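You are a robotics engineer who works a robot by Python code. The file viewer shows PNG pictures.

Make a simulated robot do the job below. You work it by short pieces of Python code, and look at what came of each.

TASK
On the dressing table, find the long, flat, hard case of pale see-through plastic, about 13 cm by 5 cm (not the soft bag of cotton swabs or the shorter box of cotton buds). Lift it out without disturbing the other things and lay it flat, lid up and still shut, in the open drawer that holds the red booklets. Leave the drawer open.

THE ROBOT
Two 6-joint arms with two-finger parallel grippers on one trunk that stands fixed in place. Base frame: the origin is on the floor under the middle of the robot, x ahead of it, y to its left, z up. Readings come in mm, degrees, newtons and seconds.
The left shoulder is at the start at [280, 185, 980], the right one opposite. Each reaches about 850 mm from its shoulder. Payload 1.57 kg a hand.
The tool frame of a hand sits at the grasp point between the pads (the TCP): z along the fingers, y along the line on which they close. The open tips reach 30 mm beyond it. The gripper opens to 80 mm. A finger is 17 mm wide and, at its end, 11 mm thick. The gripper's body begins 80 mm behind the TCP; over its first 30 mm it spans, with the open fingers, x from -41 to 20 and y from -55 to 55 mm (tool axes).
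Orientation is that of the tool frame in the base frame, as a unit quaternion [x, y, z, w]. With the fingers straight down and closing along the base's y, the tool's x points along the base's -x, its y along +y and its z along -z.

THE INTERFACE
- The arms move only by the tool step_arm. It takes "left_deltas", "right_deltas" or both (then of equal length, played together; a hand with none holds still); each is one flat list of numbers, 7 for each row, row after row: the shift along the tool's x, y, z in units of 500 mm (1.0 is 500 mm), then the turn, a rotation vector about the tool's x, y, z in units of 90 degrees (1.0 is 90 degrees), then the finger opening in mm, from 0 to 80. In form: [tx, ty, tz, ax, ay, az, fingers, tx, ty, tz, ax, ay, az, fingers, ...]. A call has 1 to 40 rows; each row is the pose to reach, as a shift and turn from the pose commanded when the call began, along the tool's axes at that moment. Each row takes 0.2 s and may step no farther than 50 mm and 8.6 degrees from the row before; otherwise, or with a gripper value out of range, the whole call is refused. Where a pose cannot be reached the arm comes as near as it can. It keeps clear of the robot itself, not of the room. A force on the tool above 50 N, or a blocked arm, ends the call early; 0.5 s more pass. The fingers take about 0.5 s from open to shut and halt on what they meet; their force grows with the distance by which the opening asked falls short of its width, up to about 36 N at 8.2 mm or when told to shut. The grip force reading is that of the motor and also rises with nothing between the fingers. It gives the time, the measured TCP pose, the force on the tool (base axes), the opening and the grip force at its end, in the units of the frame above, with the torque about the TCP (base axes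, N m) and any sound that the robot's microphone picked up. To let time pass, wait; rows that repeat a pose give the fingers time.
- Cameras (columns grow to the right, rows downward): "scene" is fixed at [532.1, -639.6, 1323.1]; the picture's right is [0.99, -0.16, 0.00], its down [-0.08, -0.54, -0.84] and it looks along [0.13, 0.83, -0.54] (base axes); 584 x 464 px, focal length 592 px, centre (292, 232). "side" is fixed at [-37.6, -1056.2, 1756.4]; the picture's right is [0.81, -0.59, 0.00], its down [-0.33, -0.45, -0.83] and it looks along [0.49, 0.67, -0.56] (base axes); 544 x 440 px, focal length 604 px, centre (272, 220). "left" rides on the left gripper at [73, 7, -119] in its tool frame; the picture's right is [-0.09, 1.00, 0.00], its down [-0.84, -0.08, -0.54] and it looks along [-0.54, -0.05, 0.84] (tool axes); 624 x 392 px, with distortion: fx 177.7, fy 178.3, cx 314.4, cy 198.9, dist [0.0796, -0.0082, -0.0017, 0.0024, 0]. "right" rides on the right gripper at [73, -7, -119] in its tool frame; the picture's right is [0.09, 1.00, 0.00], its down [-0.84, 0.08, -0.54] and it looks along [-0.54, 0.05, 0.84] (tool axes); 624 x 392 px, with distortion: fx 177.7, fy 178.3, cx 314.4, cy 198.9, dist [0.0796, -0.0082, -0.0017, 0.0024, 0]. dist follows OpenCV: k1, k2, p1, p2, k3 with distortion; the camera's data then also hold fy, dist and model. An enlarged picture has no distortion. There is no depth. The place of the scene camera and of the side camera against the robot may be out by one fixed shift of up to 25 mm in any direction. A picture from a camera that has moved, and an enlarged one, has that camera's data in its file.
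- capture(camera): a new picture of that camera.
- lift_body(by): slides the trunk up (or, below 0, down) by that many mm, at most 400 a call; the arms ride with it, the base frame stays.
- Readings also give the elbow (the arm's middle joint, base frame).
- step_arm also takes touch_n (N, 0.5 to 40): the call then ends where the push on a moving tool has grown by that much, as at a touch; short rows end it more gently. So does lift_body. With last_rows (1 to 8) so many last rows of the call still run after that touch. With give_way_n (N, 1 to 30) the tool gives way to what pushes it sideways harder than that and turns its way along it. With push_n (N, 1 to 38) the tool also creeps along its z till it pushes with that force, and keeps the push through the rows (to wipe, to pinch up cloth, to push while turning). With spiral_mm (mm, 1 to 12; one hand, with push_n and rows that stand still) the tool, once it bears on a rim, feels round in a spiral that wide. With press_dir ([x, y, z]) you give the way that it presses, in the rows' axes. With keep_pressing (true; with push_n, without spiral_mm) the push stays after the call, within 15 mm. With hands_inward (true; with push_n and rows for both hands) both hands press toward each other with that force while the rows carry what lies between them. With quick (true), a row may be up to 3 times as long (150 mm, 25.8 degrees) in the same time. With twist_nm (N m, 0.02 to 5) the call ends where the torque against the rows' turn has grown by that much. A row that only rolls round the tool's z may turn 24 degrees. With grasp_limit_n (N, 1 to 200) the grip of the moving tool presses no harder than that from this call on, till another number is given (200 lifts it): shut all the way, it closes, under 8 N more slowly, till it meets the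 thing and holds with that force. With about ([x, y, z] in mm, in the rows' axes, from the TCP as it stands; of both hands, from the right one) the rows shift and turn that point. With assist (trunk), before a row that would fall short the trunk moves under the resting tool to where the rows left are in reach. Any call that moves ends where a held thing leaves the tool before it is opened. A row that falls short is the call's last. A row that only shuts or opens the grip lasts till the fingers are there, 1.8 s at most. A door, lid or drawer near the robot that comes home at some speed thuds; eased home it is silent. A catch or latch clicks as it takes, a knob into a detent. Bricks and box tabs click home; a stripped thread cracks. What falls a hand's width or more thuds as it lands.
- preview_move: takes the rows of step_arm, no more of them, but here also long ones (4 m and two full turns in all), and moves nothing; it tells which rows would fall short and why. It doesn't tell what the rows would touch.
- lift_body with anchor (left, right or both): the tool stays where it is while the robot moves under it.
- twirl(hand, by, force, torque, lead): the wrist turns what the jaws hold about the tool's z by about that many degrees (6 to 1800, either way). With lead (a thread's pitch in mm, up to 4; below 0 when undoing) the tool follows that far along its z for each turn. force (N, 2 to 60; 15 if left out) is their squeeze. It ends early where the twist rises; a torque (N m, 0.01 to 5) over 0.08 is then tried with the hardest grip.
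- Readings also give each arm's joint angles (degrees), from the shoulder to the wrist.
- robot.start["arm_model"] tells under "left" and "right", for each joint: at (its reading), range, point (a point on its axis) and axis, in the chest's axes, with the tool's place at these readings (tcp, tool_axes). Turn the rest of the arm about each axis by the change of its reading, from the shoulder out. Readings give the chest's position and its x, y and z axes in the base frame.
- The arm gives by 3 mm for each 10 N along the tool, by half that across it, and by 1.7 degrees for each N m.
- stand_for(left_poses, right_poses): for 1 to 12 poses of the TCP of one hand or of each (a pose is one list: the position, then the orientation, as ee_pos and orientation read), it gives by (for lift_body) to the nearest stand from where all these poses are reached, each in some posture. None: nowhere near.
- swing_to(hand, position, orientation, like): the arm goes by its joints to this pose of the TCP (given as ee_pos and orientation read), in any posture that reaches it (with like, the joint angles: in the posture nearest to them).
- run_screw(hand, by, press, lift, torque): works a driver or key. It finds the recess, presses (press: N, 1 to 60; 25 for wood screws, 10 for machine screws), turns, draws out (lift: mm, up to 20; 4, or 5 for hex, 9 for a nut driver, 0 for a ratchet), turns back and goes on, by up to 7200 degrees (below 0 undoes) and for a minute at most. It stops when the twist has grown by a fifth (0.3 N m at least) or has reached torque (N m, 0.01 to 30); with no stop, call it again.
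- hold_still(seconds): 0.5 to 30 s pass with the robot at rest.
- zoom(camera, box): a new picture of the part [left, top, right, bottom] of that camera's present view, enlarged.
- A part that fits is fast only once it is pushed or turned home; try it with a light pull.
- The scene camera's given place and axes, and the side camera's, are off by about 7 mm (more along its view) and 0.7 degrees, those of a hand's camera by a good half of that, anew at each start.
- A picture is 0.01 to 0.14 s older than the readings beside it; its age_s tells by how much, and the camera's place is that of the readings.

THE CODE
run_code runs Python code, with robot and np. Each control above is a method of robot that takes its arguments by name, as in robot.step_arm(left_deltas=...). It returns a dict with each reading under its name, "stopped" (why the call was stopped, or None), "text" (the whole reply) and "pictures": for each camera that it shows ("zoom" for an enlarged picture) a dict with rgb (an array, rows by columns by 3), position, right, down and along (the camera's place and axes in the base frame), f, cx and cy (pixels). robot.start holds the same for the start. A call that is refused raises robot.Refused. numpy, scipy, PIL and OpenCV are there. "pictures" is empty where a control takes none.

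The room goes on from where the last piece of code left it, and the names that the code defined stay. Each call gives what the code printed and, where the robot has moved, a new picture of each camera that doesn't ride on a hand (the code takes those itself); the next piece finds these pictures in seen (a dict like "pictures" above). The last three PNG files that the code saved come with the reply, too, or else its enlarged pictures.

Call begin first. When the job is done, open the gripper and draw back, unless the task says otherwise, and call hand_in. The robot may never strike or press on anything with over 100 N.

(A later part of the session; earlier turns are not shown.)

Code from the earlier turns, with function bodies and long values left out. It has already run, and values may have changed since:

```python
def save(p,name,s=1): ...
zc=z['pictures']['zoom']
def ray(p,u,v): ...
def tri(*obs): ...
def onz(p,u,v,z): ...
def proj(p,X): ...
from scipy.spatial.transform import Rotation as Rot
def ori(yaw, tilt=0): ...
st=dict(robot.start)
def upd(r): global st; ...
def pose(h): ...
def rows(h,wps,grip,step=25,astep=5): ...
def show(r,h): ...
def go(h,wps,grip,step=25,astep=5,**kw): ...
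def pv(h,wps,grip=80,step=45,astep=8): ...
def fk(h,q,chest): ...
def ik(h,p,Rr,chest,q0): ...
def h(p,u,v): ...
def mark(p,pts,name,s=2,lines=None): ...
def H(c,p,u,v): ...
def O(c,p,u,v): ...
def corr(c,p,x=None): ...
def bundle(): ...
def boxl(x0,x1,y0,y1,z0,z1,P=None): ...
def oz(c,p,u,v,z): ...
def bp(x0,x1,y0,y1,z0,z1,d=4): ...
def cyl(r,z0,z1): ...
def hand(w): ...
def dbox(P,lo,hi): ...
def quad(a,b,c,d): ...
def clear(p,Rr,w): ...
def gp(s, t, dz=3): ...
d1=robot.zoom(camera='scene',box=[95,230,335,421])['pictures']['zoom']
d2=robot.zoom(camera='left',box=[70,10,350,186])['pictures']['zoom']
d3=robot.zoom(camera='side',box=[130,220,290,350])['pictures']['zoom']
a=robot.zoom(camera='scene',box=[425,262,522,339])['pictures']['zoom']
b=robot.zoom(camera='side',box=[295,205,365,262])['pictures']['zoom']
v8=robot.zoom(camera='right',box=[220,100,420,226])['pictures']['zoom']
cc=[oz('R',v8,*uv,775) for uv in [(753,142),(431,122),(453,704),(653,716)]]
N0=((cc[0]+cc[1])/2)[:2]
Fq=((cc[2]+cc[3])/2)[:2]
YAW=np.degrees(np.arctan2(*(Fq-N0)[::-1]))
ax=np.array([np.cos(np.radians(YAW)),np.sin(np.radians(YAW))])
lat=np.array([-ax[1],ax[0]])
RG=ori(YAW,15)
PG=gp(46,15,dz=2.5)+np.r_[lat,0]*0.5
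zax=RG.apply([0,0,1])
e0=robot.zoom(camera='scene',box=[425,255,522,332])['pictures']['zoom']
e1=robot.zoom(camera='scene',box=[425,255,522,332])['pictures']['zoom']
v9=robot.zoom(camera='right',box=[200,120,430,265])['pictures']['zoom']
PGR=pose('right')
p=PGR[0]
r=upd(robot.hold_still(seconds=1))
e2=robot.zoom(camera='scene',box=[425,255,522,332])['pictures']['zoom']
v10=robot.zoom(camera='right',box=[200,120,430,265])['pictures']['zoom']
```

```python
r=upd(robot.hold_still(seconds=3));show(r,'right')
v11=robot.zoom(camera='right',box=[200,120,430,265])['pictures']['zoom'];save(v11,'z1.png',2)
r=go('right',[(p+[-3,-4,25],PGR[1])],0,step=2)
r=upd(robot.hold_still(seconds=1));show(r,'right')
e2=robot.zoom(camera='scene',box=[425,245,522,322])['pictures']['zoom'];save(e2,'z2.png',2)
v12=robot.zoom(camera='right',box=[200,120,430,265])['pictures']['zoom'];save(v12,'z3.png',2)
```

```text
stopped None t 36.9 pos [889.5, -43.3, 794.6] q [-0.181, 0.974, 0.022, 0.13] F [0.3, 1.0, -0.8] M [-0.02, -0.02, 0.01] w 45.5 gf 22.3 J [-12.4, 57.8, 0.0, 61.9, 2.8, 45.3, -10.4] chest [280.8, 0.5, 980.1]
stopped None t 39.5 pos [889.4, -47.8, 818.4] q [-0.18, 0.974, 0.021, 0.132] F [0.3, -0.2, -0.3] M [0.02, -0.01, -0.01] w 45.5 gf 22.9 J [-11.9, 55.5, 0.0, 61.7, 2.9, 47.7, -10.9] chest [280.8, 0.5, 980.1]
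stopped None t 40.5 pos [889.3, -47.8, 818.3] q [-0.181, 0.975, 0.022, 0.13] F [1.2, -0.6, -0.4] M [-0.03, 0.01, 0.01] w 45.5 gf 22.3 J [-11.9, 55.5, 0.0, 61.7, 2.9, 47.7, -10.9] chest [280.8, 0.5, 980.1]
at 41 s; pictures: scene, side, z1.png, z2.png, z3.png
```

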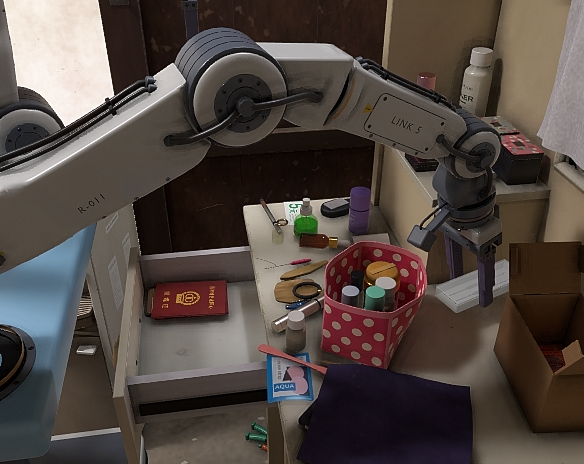

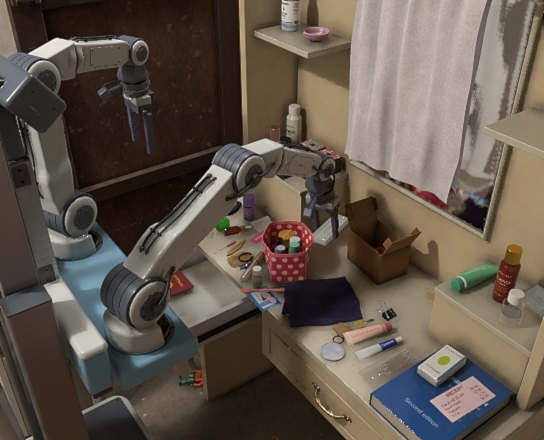

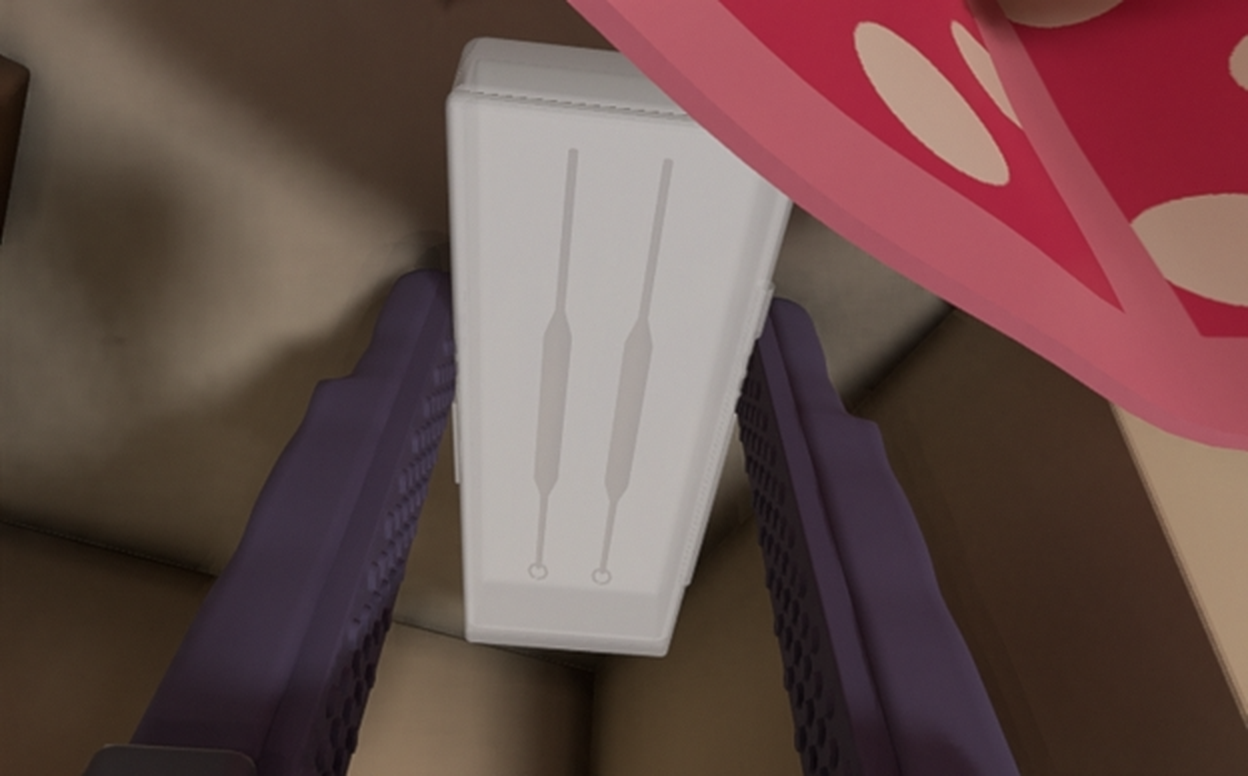

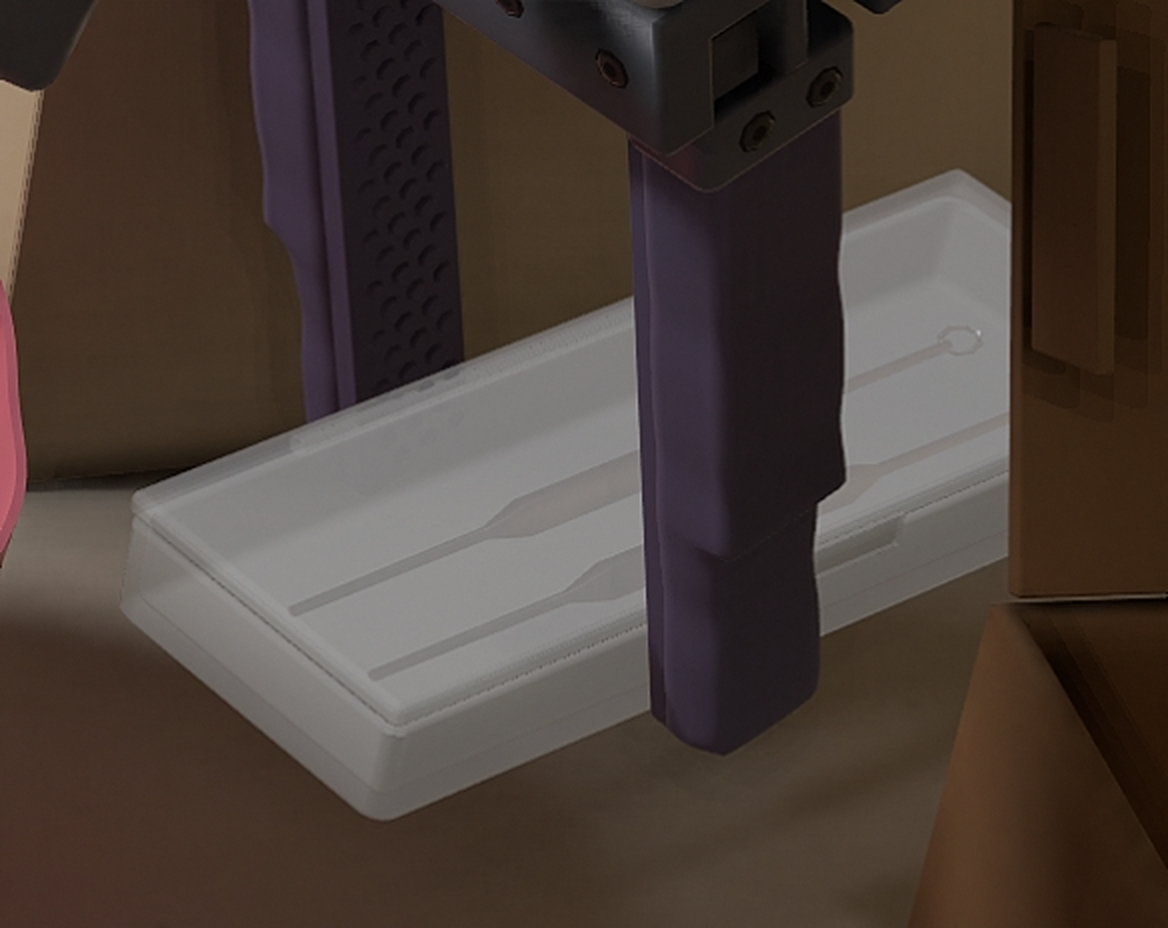

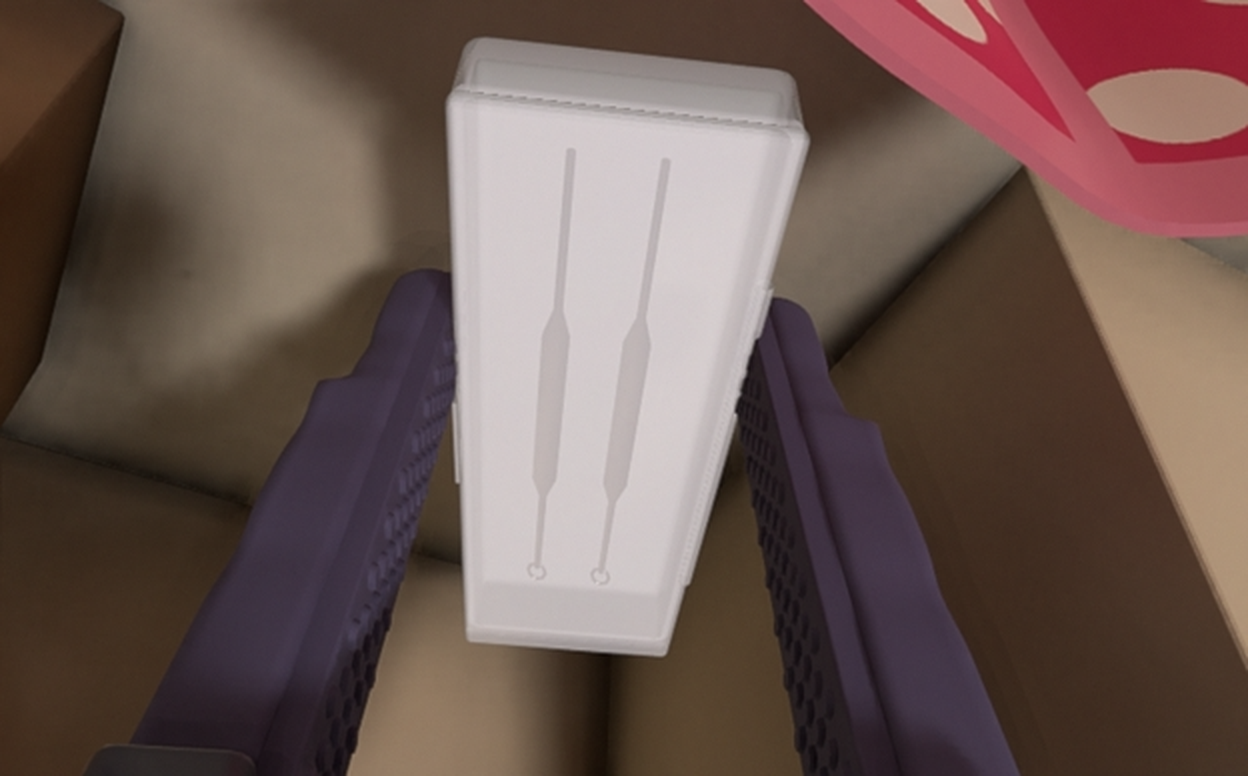

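```python
Rg=PGR[1];pg=PGR[0]
cw=bp(0,136,-23.5,23.5,758,776,d=4);cw=np.c_[N0+cw[:,:1]*ax+cw[:,1:2]*lat,cw[:,2]]
CASE=Rg.inv().apply(cw-pg);CC=Rg.inv().apply(np.r_[N0+68*ax,758]-pg);print('case bottom centre in tool',CC)
_hand=hand
def hand(w):
    d=_hand(w);d['case']=CASE;return d
def yawed(y): return Rot.from_euler('z',y-YAW,degrees=True)*Rg
for q,y in [([889,-48,818],YAW),([884,-51,835],18),([882,-52,860],18),([880,-52,890],18),([878,-52,920],18),([850,-52,930],18),([780,-45,930],20)]:
    print(q,clear(np.array(q,float),yawed(y),46))
YP=42.5;RP=yawed(YP);CP=np.array([515,30,654.]);PP=CP-RP.apply(CC);print('place tcp',PP)
W=RP.apply(CASE)+PP;print(W.min(0),W.max(0))
for n,P in _hand(62).items():
    W=RP.apply(P)+PP;print(n,W.min(0).round(),W.max(0).round())
ch=np.array(st['chest position']);q=st['right_joint angles']
for dz in (70,100):
  q=st['right_joint angles']
  for P,y in [([878,-52,920],18),([780,-45,925],20),([650,-20,925],30),([PP[0]+30,PP[1]+20,900],42),([PP[0],PP[1],850],YP),([PP[0],PP[1],800],YP),([PP[0],PP[1],750],YP),(PP,YP)]:
    q,e=ik('right',np.array(P,float),yawed(y),ch+[0,0,dz],q);print(dz,np.round(P),q,e)
```

```text
case bottom centre in tool [-18.13817496   0.29544825  39.57398152]
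[889, -48, 818] {'fing': [26, 20, 42, 105], 'body': [20, 11, 44, 35], 'cam': [97, 89, 50, 142], 'case': [9, 57, 38, 197]}
[884, -51, 835] {'fing': [29, 19, 42, 93], 'body': [23, 12, 58, 41], 'cam': [102, 100, 67, 139], 'case': [16, 57, 24, 180]}
[882, -52, 860] {'fing': [28, 17, 47, 74], 'body': [38, 33, 81, 36], 'cam': [113, 111, 92, 132], 'case': [17, 55, 20, 155]}
[880, -52, 890] {'fing': [26, 16, 54, 57], 'body': [62, 62, 111, 30], 'cam': [130, 129, 122, 129], 'case': [17, 43, 19, 125]}
[878, -52, 920] {'fing': [26, 18, 64, 50], 'body': [89, 91, 140, 29], 'cam': [149, 150, 152, 131], 'case': [12, 32, 38, 95]}
[850, -52, 930] {'fing': [27, 34, 53, 74], 'body': [103, 109, 150, 57], 'cam': [170, 178, 163, 159], 'case': [12, 40, 45, 85]}
[780, -45, 930] {'fing': [66, 99, 50, 141], 'body': [129, 149, 151, 126], 'cam': [212, 233, 161, 227], 'case': [2, 72, 45, 100]}
place tcp [494.65823695  10.87322895 687.4       ]
[448.98877122 -33.26615153 654.        ] [581.01122878  93.26615153 672.        ]
fing [440. -44. 656.] [535.  52. 772.]
body [390. -89. 759.] [523.  42. 953.]
cam [397. -92. 770.] [442. -46. 809.]
70 [878 -52 920] [-12.   50.3   0.   65.8   1.9  48.8  -7.6] 0.0
70 [780 -45 925] [-15.1  34.1   0.   96.    2.   34.7  -6.9] 0.0
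70 [650 -20 925] [-23.1  18.6   0.  123.6   4.4  22.7 -11.2] 0.0
70 [525.  31. 900.] [-41.4  12.6   0.  141.4   0.1  10.8  -1.1] 0.0
70 [495.  11. 850.] [ -42.5   20.3    0.   147.  -134.6    0.1  134. ] 9.6
70 [495.  11. 800.] [ -45.2   31.9    0.   147.  -164.    12.   166.5] 11.7
70 [495.  11. 750.] [ -47.8   43.9    0.   145.8 -164.    23.7  170.1] 16.1
70 [495.  11. 687.] [ -49.2   57.9    0.   139.8 -164.    31.2  172. ] 21.0
100 [878 -52 920] [-12.   52.6   0.   67.4   2.   44.9  -7.8] 0.0
100 [780 -45 925] [-15.1  37.1   0.   97.4   2.3  30.3  -7.2] 0.0
100 [650 -20 925] [-23.1  22.7   0.  125.    5.7  17.2 -12.6] 0.0
100 [525.  31. 900.] [-41.4  18.4   0.  142.5   0.2   3.8  -1.3] 0.0
100 [495.  11. 850.] [-42.5  27.4   0.  147.    1.1  -7.   -1.6] 10.0
100 [495.  11. 800.] [-42.5  39.6   0.  147.    0.4 -20.5  -0.8] 5.2
100 [495.  11. 750.] [-42.5  51.6   0.  145.    0.3 -31.9  -0.7] 0.0
100 [495.  11. 687.] [-42.5  65.2   0.  138.2   0.2 -38.6  -0.6] 0.0
at 41 s; pictures: none, as the robot has not moved
```

```python
r=go('right',[([884,-51,835],yawed(18)),([882,-52,860],yawed(17.5)),([880,-53,900],yawed(17)),([868,-55,935],yawed(16))],0,step=4,astep=1)
v13=robot.zoom(camera='right',box=[200,120,430,265])['pictures']['zoom'];save(v13,'z3.png',2)
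```

```text
stopped None t 47.6 pos [868.1, -54.3, 934.3] q [-0.141, 0.981, 0.016, 0.131] F [0.7, 0.3, 0.4] M [-0.02, 0.02, -0.03] w 45.5 gf 22.3 J [-12.2, 43.7, 0.0, 61.4, 1.0, 59.8, -4.7] chest [280.8, 0.5, 980.1]
at 48 s; pictures: scene, side, z3.png
```

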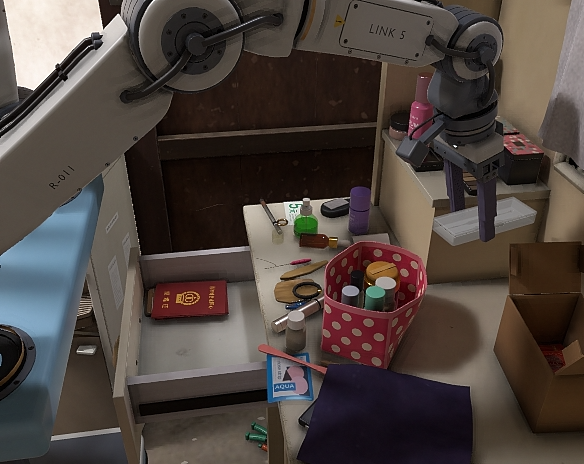

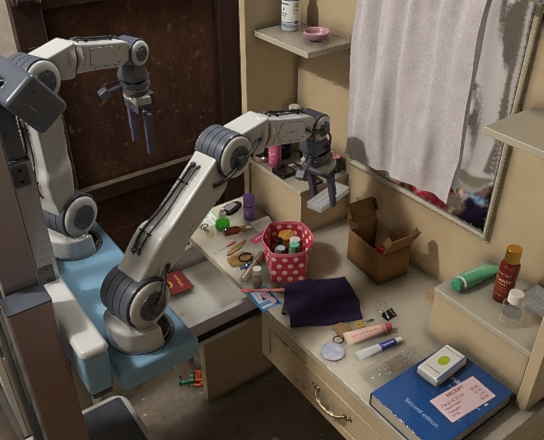

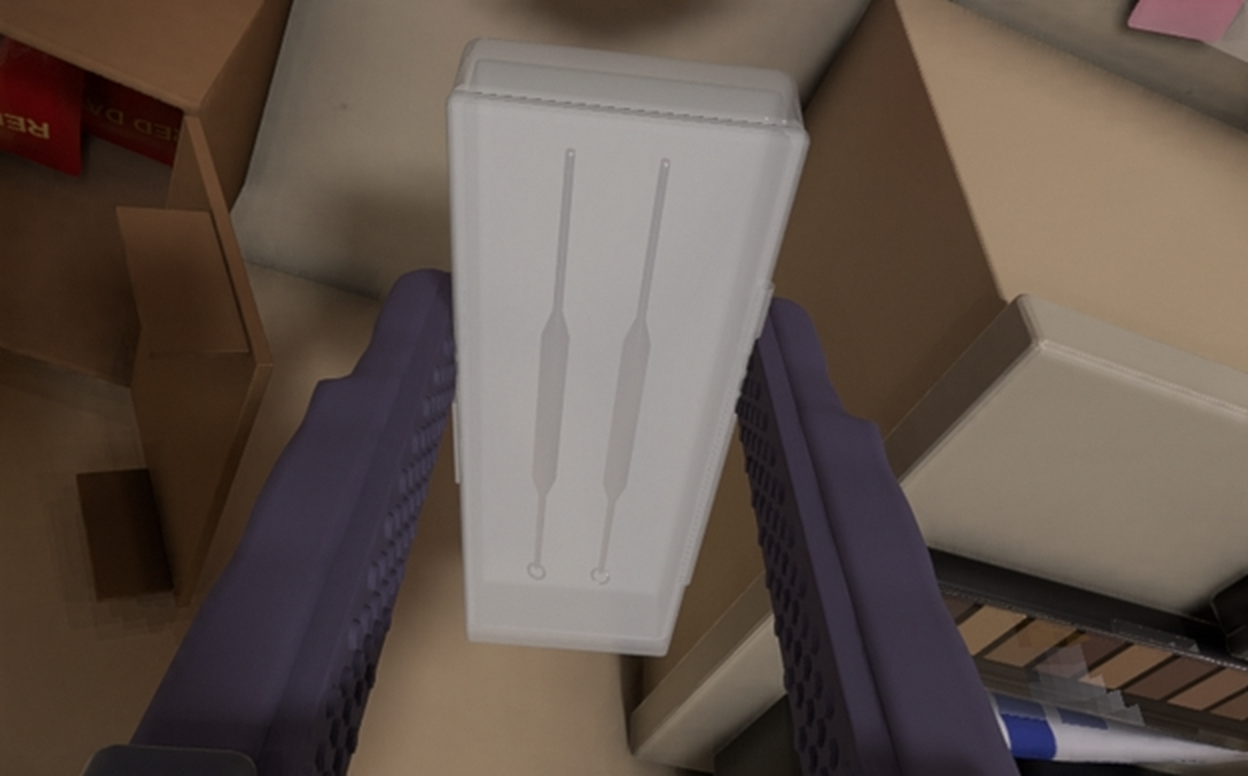

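```python
SH=np.array([280.7,-184.5])
def cy(phi,r_,z_,t=15.1): return (np.r_[SH+r_*np.array([np.cos(np.radians(phi)),np.sin(np.radians(phi))]),z_],ori(phi,t))
wp=[cy(12.5,560,945),cy(13,470,940),cy(20,400,930),cy(31,345,915),cy(42.5,310,900)]
for w in wp: print(w[0].round(),clear(*w,46)['case'],ik('right',*w,ch,st['right_joint angles']))
pv('right',wp,0,step=14,astep=2.5)
```

```text
[827. -63. 945.] [32, 30, 60, 71] (array([-12.5,  34.6,   0. ,  75.8,  -0. ,  54.5,   0. ]), 0.0)
[739. -79. 940.] [51, 67, 54, 120] (array([-13. ,  19.6,   0. , 101.6,  -0. ,  43.7,   0. ]), 0.0)
[657. -48. 930.] [103, 160, 44, 195] (array([-20. ,   9.6,   0. , 118.3,  -0. ,  37. ,   0. ]), 0.0)
[576.  -7. 915.] [175, 262, 48, 279] (array([-31. ,   2.6,   0. , 130.8,  -0. ,  31.5,   0. ]), 0.0)
[509.  25. 900.] [251, 352, 126, 361] (array([-42.5,  -1. ,   0. , 138.9,  -0. ,  27.1,   0. ]), 0.0)
every row is in reach
at 48 s; pictures: scene, side
```

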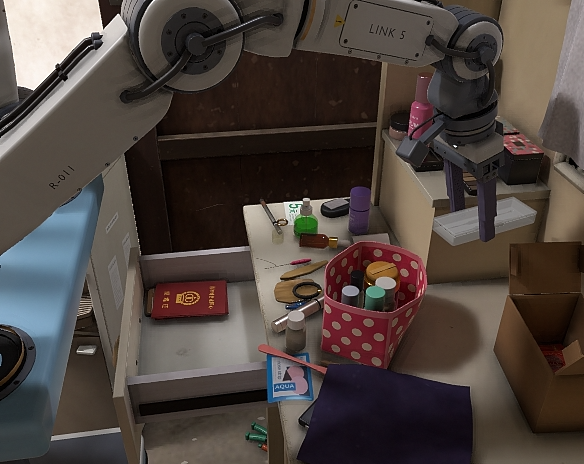

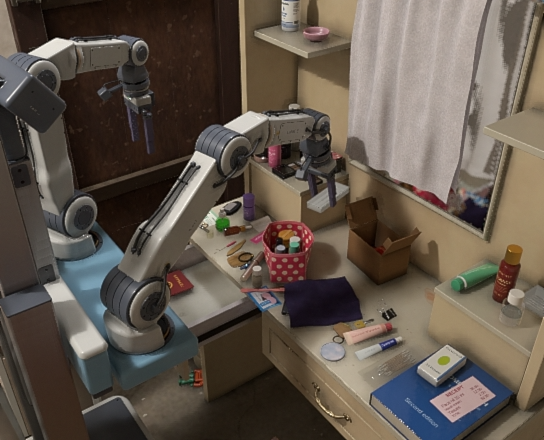

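```python
r=go('right',wp,0,step=14,astep=2.5)
v14=robot.capture(camera='right')['pictures']['right'];save(v14,'r.png',2)
v15=robot.zoom(camera='right',box=[200,120,430,265])['pictures']['zoom'];save(v15,'z3.png',2)
```

```text
stopped None t 54.2 pos [510.3, 25.1, 900.4] q [-0.357, 0.925, 0.047, 0.126] F [0.3, 0.0, -0.1] M [0.02, 0.03, -0.02] w 45.5 gf 22.3 J [-42.6, -1.1, 0.0, 139.1, -0.3, 26.6, 0.6] chest [280.8, 0.5, 980.1]
at 54 s; pictures: scene, side, r.png, z3.png
```

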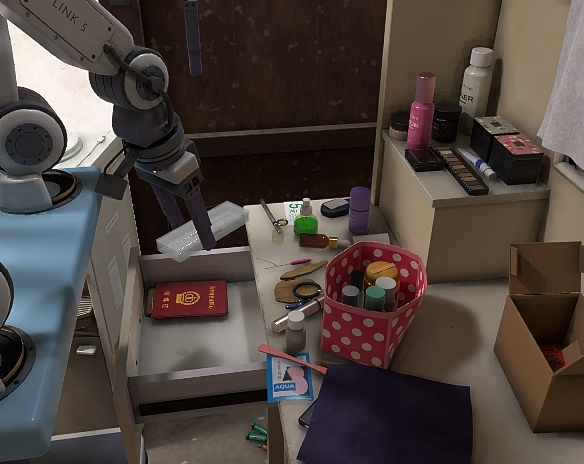

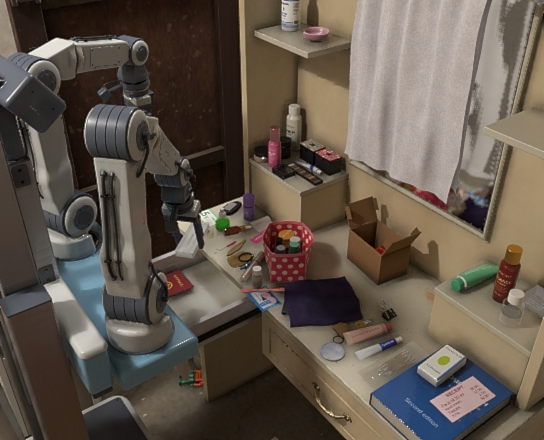

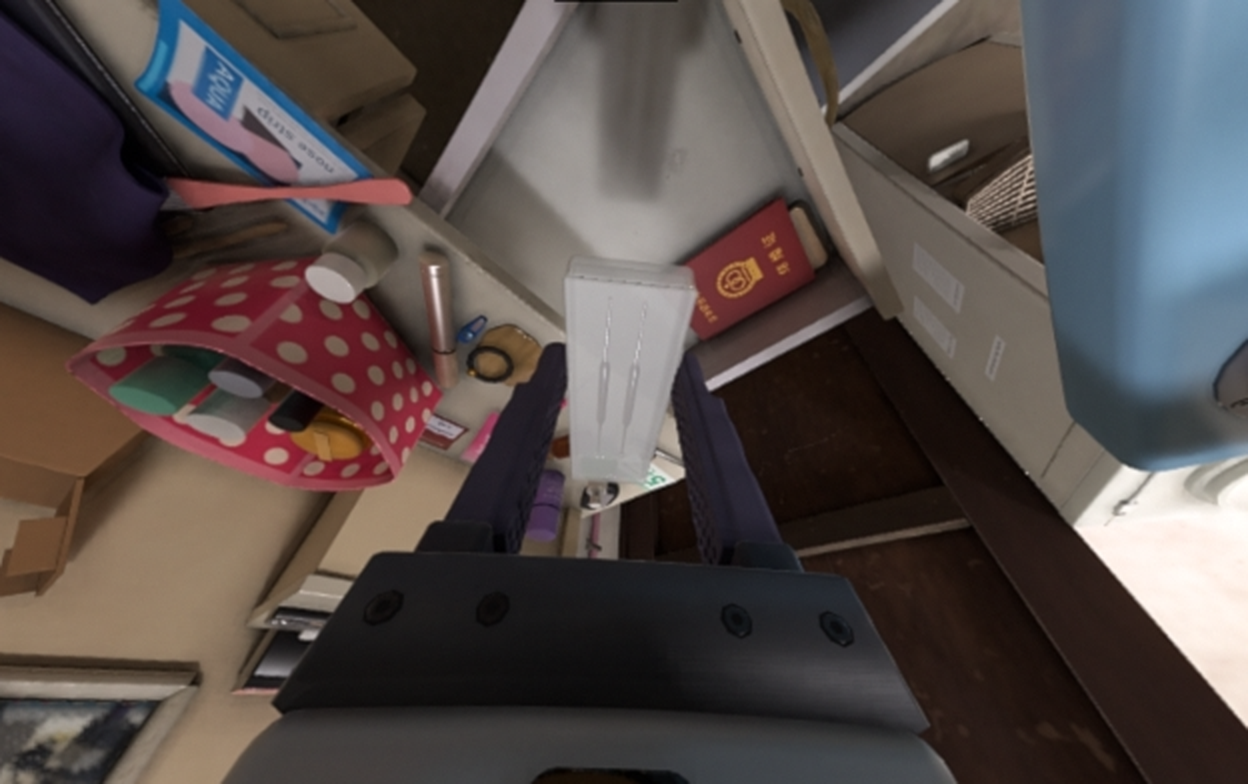

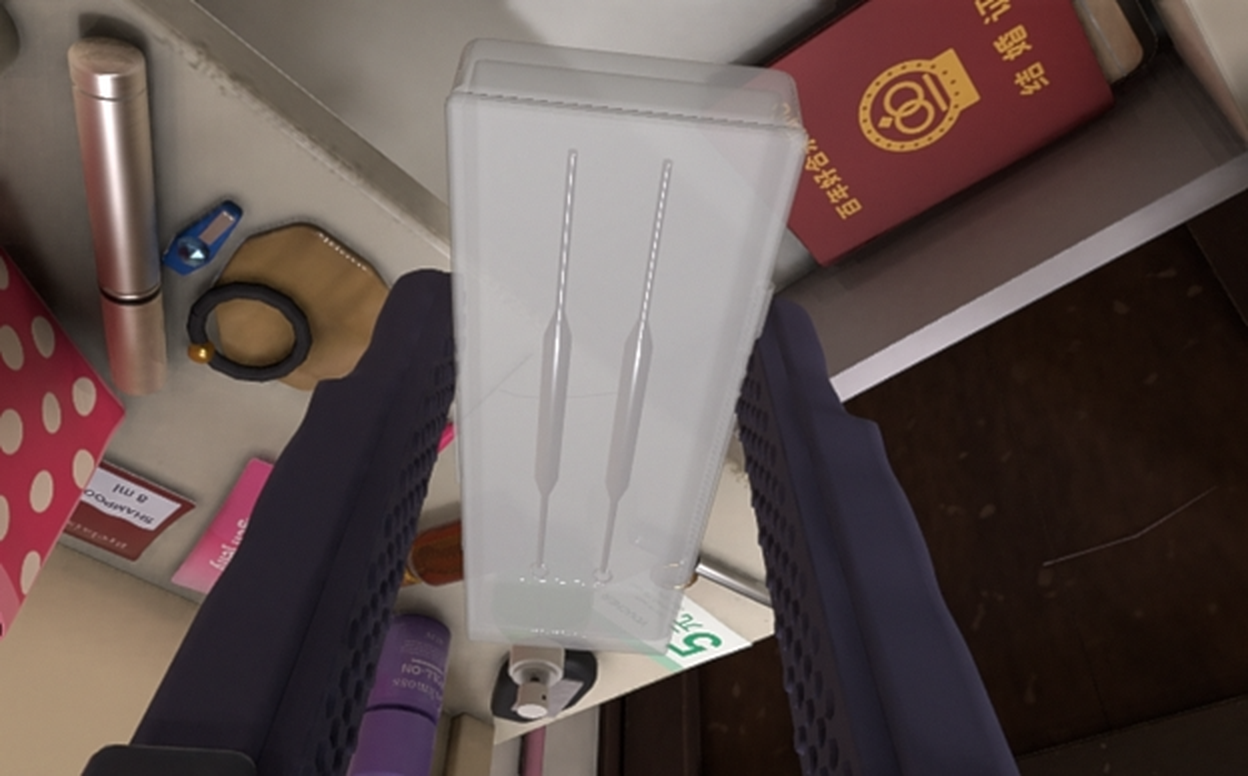

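```python
for zz in (820,840,860,880): print(zz,oz('R',v14,1022,5,zz),oz('R',v14,1060,380,zz))
print('table edge',oz('R',v15,210,0,758),oz('R',v15,450,240,758),'booklet',oz('R',v14,779,197,668))
print('dspot',tri(h(corr('R',v14),677,158),h(corr('S',d1),428,592),h(corr('L',d2),598,373),h(corr('D',d3),353,637)))
r=go('right',[cy(42.5,310,860)],0,step=10)
r=upd(robot.lift_body(by=120,touch_n=10));show(r,'right')
ch=np.array(st['chest position'])
wp=[cy(42.5,308,870),cy(42.5,287,800),cy(42.5,286,687)]
q=st['right_joint angles']
for w in [cy(42.5,309,930)]+wp: 
    q,e=ik('right',*w,ch,q);print(w[0].round(),q,e)
pv('right',wp,0,step=10)
```

```text
820 [358.7  37.4 820. ] [358.2 252.2 820. ]
840 [367.7  27.3 840. ] [367.3 216.9 840. ]
860 [376.7  17.2 860. ] [376.3 181.7 860. ]
880 [385.6   7.1 880. ] [385.4 146.4 880. ]
table edge [586.4 -40.2 758. ] [598.9  46.3 758. ] booklet [428.2 114.1 668. ]
dspot (array([476. ,  40. , 654.2]), [1.8, 1.9, 0.4, 0.3])
stopped None t 55.5 pos [507.5, 25.5, 857.5] q [-0.362, 0.923, 0.048, 0.124] F [0.4, 0.7, -0.5] M [-0.03, -0.02, -0.01] w 45.5 gf 22.2 J [-42.7, 5.4, 0.0, 142.9, -0.1, 16.4, 0.0] chest [280.8, 0.5, 980.1]
stopped None t 63.6 pos [508.3, 25.9, 977.5] q [-0.362, 0.923, 0.048, 0.125] F [0.0, 0.0, -0.2] M [-0.01, 0.0, -0.03] w 45.5 gf 23.0 J [-42.7, 4.9, 0.0, 142.6, -0.1, 17.2, 0.0] chest [279.6, 0.9, 1097.3]
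[509.  24. 930.] [-42.2  14.2   0.  145.2   0.7   5.6  -0.9] 0.0
[508.  24. 870.] [-42.3  27.4   0.  146.3  -0.4  -8.8   0.2] 0.0
[492.   9. 800.] [-42.2  43.8   0.  147.   -0.2 -25.2  -0.1] 2.8
[492.   9. 687.] [-42.2  68.8   0.  136.3  -0.1 -40.1  -0.2] 0.0
right hand would fall short: row 14, 15, 16, 17, 18, 19 (row 14: joint 3 at its end (1 is at the shoulder); short by 10.0 mm and 0.0 degrees; another posture of the arm reaches the last pose; with assist the robot looks for a place from which the rows are in reach)
at 64 s; pictures: scene, side
```

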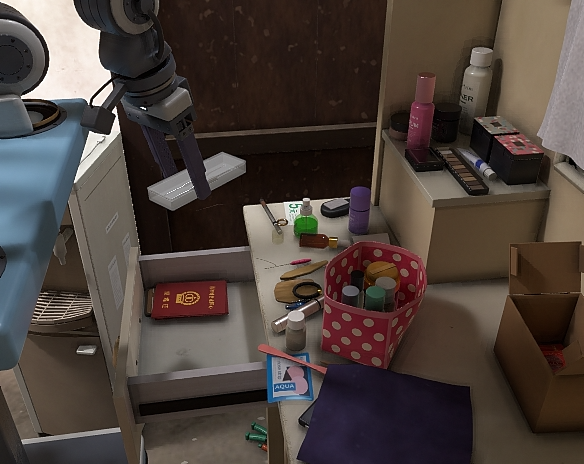

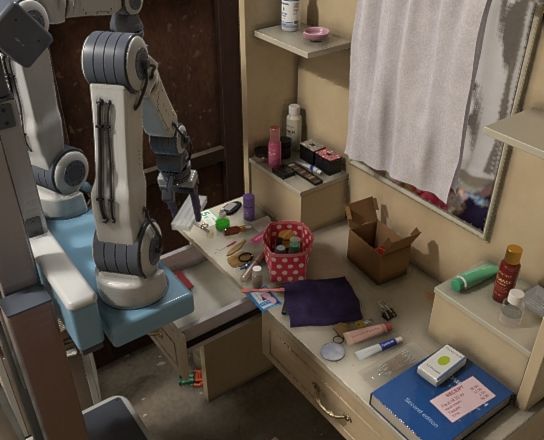

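```python
wp=[cy(42.3,320,940),cy(42.3,320,835)]
t_=robot.preview_move(right_deltas=rows('right',wp,0,6,2))['text'];print(t_)
if t_.startswith('every row'):
    r=go('right',wp,0,step=6,astep=2)
    v15=robot.zoom(camera='right',box=[200,120,430,265])['pictures']['zoom'];save(v15,'z3.png',2)
```

```text
every row is in reach
stopped None t 68.9 pos [516.4, 29.4, 835.7] q [-0.358, 0.925, 0.049, 0.12] F [-0.6, -0.7, 0.7] M [0.01, 0.01, -0.01] w 45.5 gf 22.5 J [-42.2, 35.3, 0.0, 143.3, -0.7, -13.3, 0.7] chest [279.6, 1.0, 1097.3]
at 69 s; pictures: scene, side, z3.png
```

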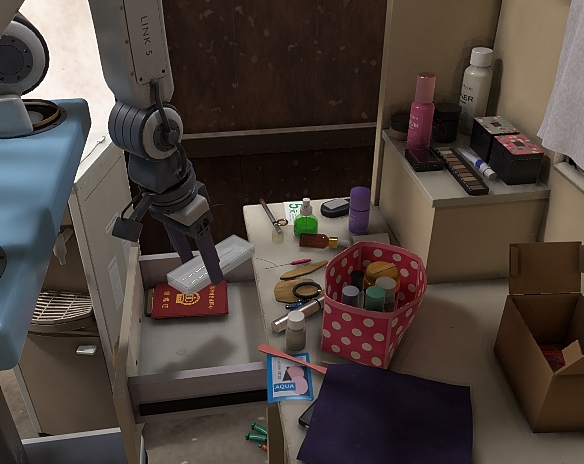

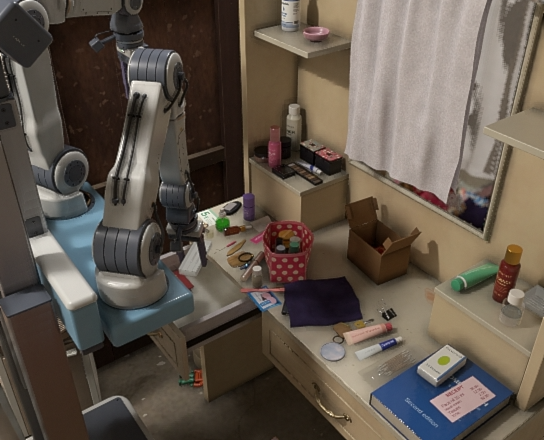

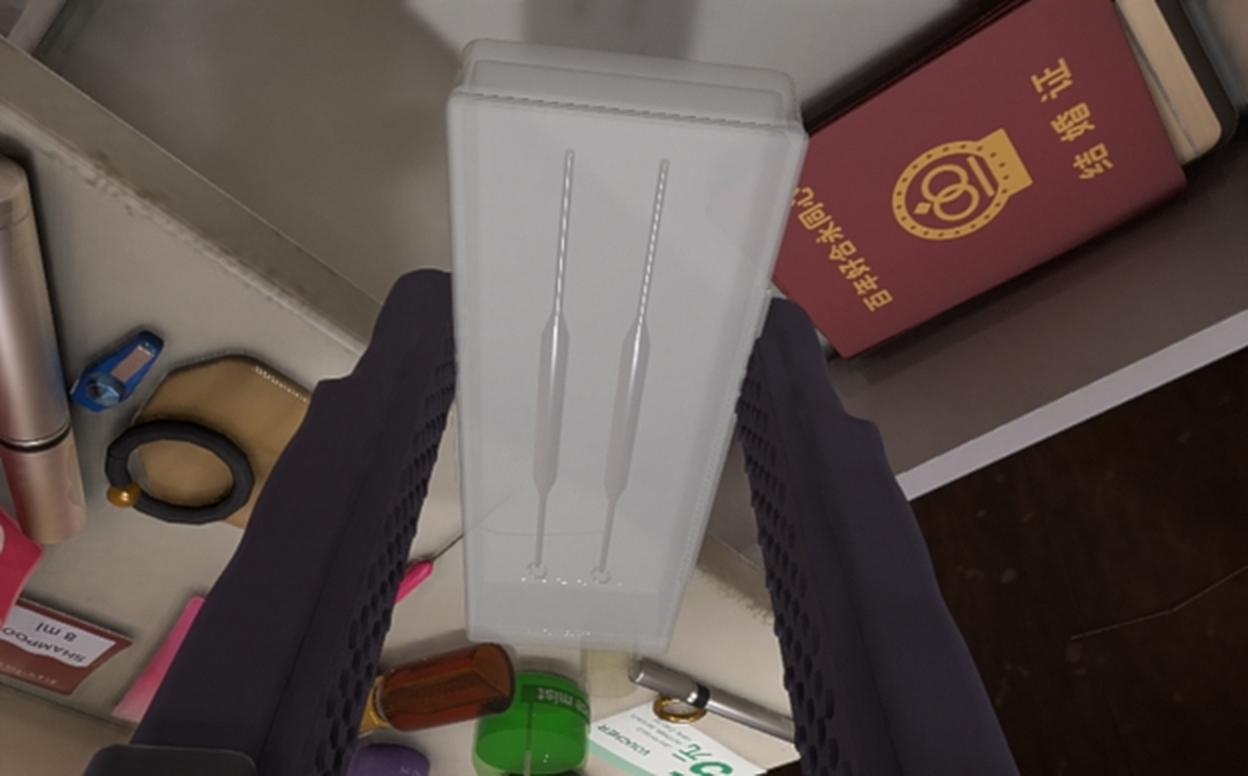

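```python
print('table edge',oz('R',v15,0,90,758),oz('R',v15,350,355,758))
r=upd(robot.lift_body(by=60,touch_n=10));show(r,'right')
ch=np.array(st['chest position'])
wp=[cy(42.3,312,850),cy(42.3,287,795),cy(42.3,286,720)]
q=st['right_joint angles']
for w in wp+[cy(42.3,286,685)]: 
    q,e=ik('right',*w,ch,q);W=w[1].apply(CASE)+w[0];print(w[0].round(),q,e,W.min(0).round(),W.max(0).round())
pv('right',wp+[cy(42.3,286,682)],0,step=8)
```

```text
table edge [597.9 -55.6 758. ] [606.1  31.6 758. ]
stopped None t 73.2 pos [515.8, 30.0, 895.6] q [-0.358, 0.925, 0.048, 0.119] F [0.0, -0.4, -0.8] M [-0.02, -0.01, -0.02] w 45.5 gf 23.0 J [-42.2, 35.6, 0.0, 143.3, -0.7, -13.6, 0.7] chest [280.9, -0.8, 1157.7]
[511.  25. 850.] [-42.5  46.    0.  142.3   0.1 -23.4   0.1] 0.0 [466. -18. 816.] [598. 107. 835.]
[493.   9. 795.] [-42.6  58.9   0.  142.    0.1 -36.    0.2] 0.0 [447. -35. 761.] [580.  90. 780.]
[492.   8. 720.] [-42.6  74.    0.  132.3   0.1 -41.4   0.2] 0.0 [446. -36. 686.] [579.  90. 705.]
[492.   8. 685.] [-42.6  80.4   0.  126.8   0.1 -42.3   0.2] 0.0 [446. -36. 651.] [579.  90. 670.]
every row is in reach
at 73 s; pictures: scene, side
```

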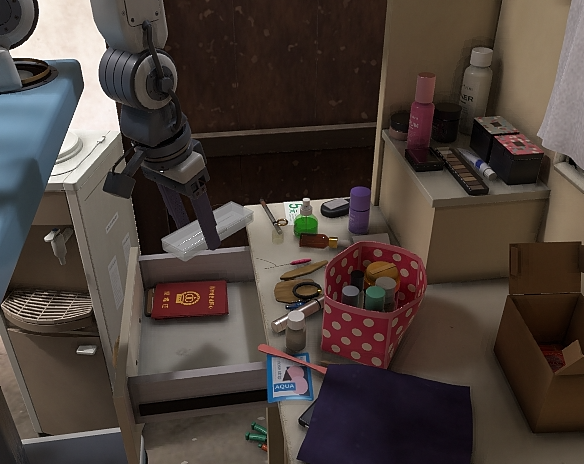

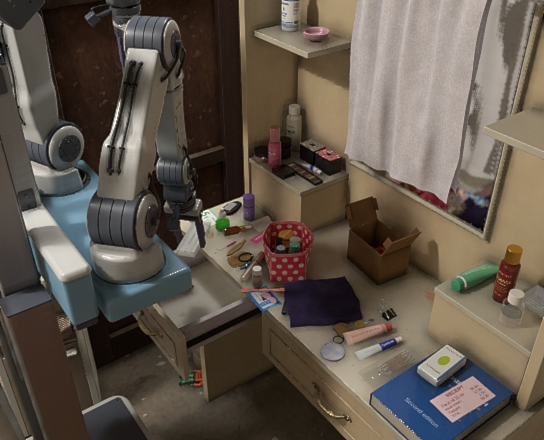

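```python
r=go('right',wp,0,step=5,touch_n=4)
v16=robot.capture(camera='right')['pictures']['right'];save(v16,'r.png',2)
d4=robot.zoom(camera='scene',box=[105,240,305,399])['pictures']['zoom'];save(d4,'z1.png',2)
v17=robot.zoom(camera='right',box=[200,120,430,265])['pictures']['zoom'];save(v17,'z3.png',2)
```

```text
stopped None t 81.4 pos [492.0, 7.4, 720.3] q [-0.357, 0.924, 0.049, 0.125] F [-0.9, -0.6, -0.1] M [-0.01, 0.04, -0.01] w 45.5 gf 22.6 J [-42.2, 74.1, 0.0, 132.6, -0.1, -42.1, 0.1] chest [280.9, -0.9, 1157.7]
at 81 s; pictures: scene, side, r.png, z1.png, z3.png
```

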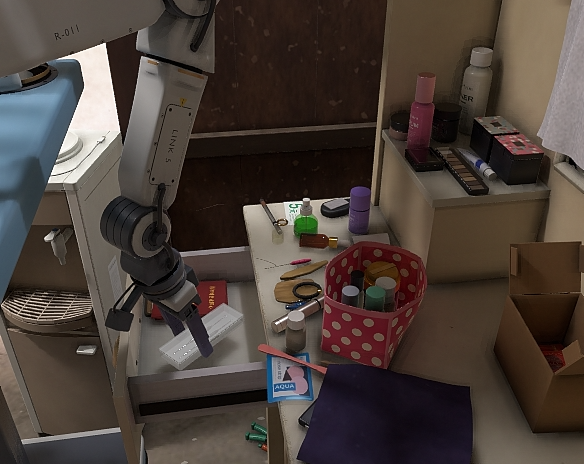

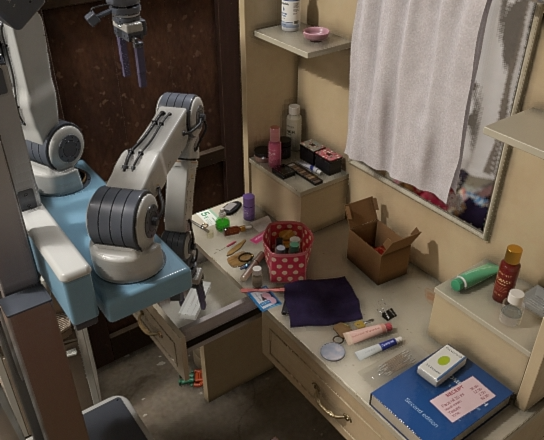

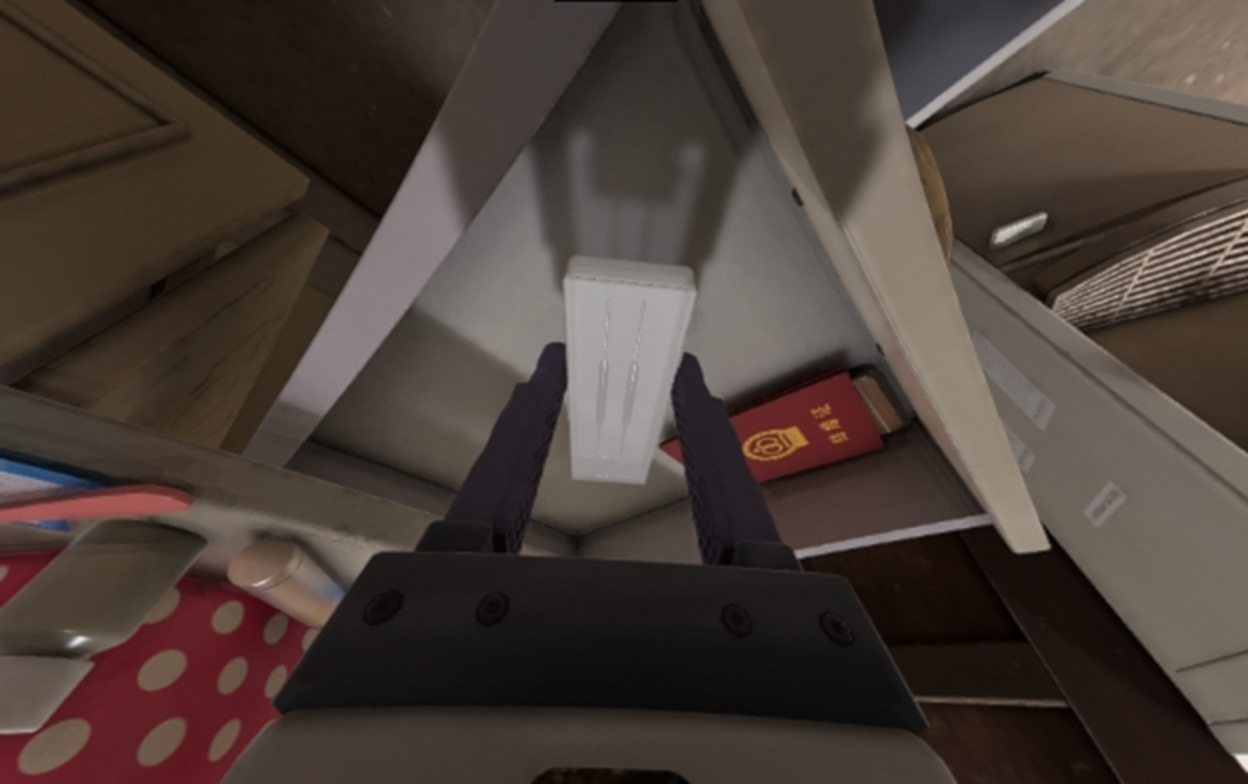

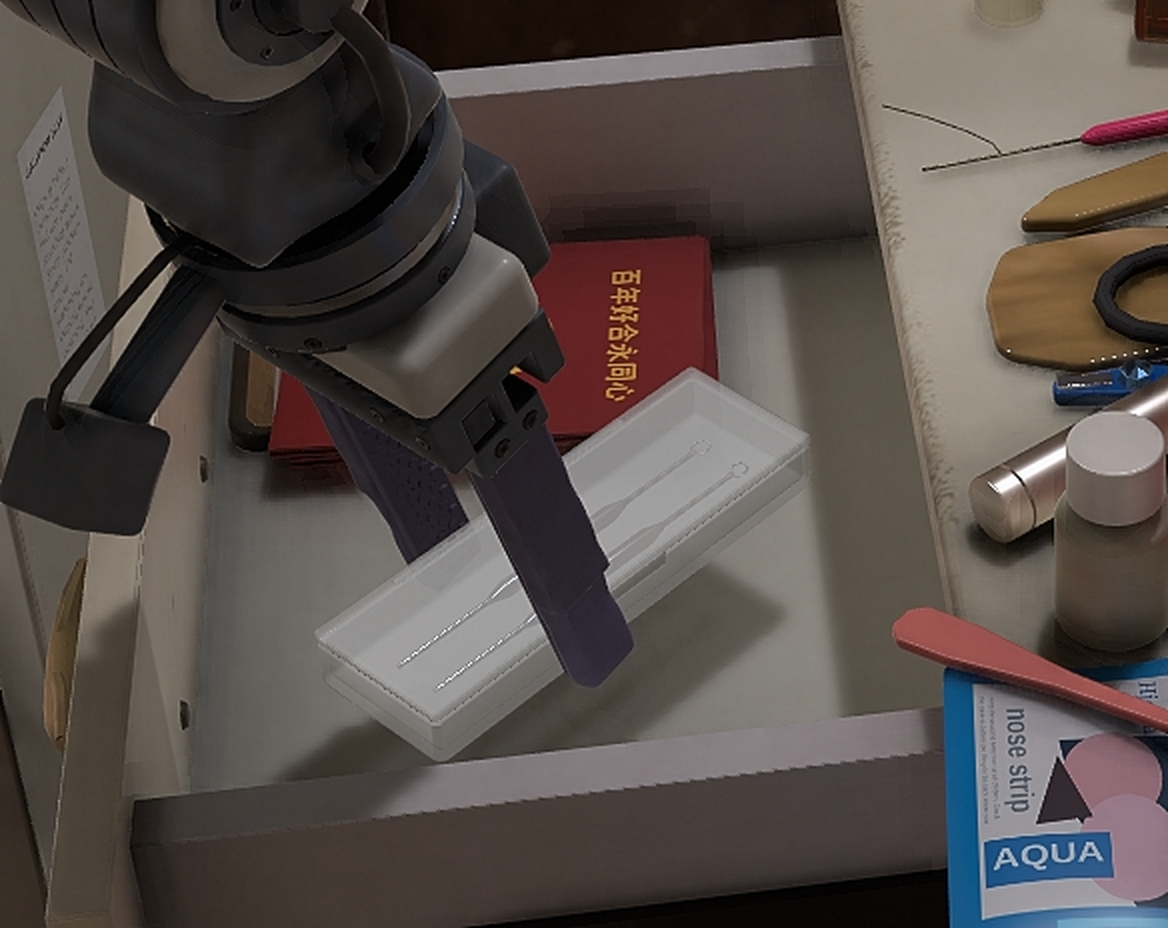

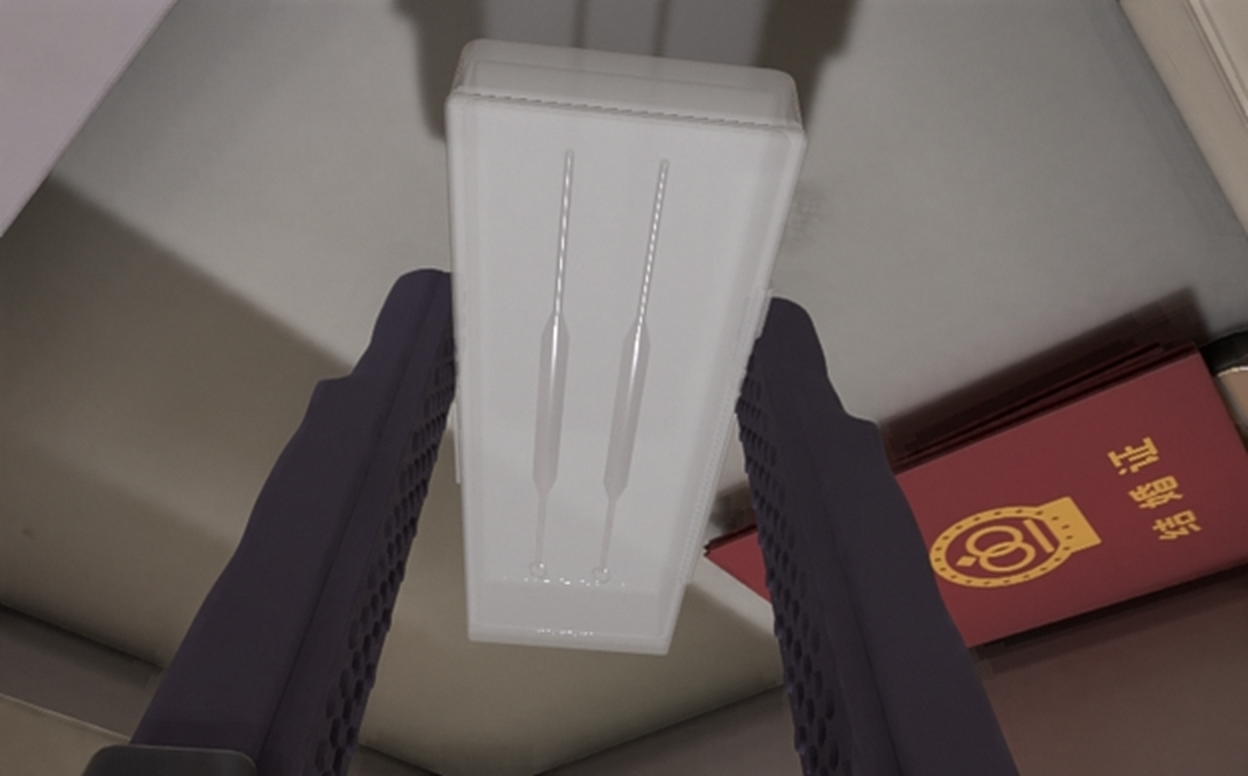

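```python
print('booklet corner',tri(h(corr('R',v17),704,551),h(corr('S',d1),650,405),h(corr('D',d3),437,452)))
P_,R_=cy(42.3,286,674)
r=go('right',[(np.array([492,7,697.]),R_)],0,step=3,touch_n=2.5)
if r['stopped'] is None:
    r=go('right',[(np.array([492,7,674.]),R_)],0,step=0.8,touch_n=2)
r=upd(robot.hold_still(seconds=1));show(r,'right')
d5=robot.zoom(camera='scene',box=[140,285,270,388])['pictures']['zoom'];save(d5,'z1.png',2)
v18=robot.zoom(camera='right',box=[200,120,430,265])['pictures']['zoom'];save(v18,'z3.png',2)
```

```text
booklet corner (array([555.3, 112.6, 660.5]), [0.5, 0.1, 0.6])
stopped None t 83.4 pos [491.6, 9.0, 696.4] q [-0.357, 0.925, 0.046, 0.123] F [0.6, 0.1, -0.3] M [-0.04, 0.0, 0.02] w 45.5 gf 22.6 J [-42.5, 78.3, 0.0, 128.9, 0.4, -42.2, -0.1] chest [280.9, -0.8, 1157.7]
stopped stopped in row 20 (right hand): the force on the tool changed by as much as was asked; the commanded pose now lies on the row's line, as far along as the tool got t 88.0 pos [492.1, 5.5, 684.6] q [-0.358, 0.925, 0.047, 0.121] F [0.0, -0.1, -0.9] M [-0.01, 0.01, -0.01] w 45.5 gf 22.6 J [-41.8, 80.6, 0.0, 126.9, -0.4, -42.5, -0.2] chest [280.9, -0.8, 1157.7]
  >> stopped in row 20 (right hand): the force on the tool changed by as much as was asked; the commanded pose now lies on the row's line, as far along as the tool got
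stopped None t 89.0 pos [492.2, 5.7, 684.7] q [-0.358, 0.925, 0.048, 0.122] F [0.2, 0.2, -0.5] M [0.01, 0.02, -0.02] w 45.5 gf 22.6 J [-41.8, 80.6, 0.0, 126.9, -0.4, -42.5, -0.2] chest [280.9, -0.8, 1157.7]
at 89 s; pictures: scene, side, z1.png, z3.png
```

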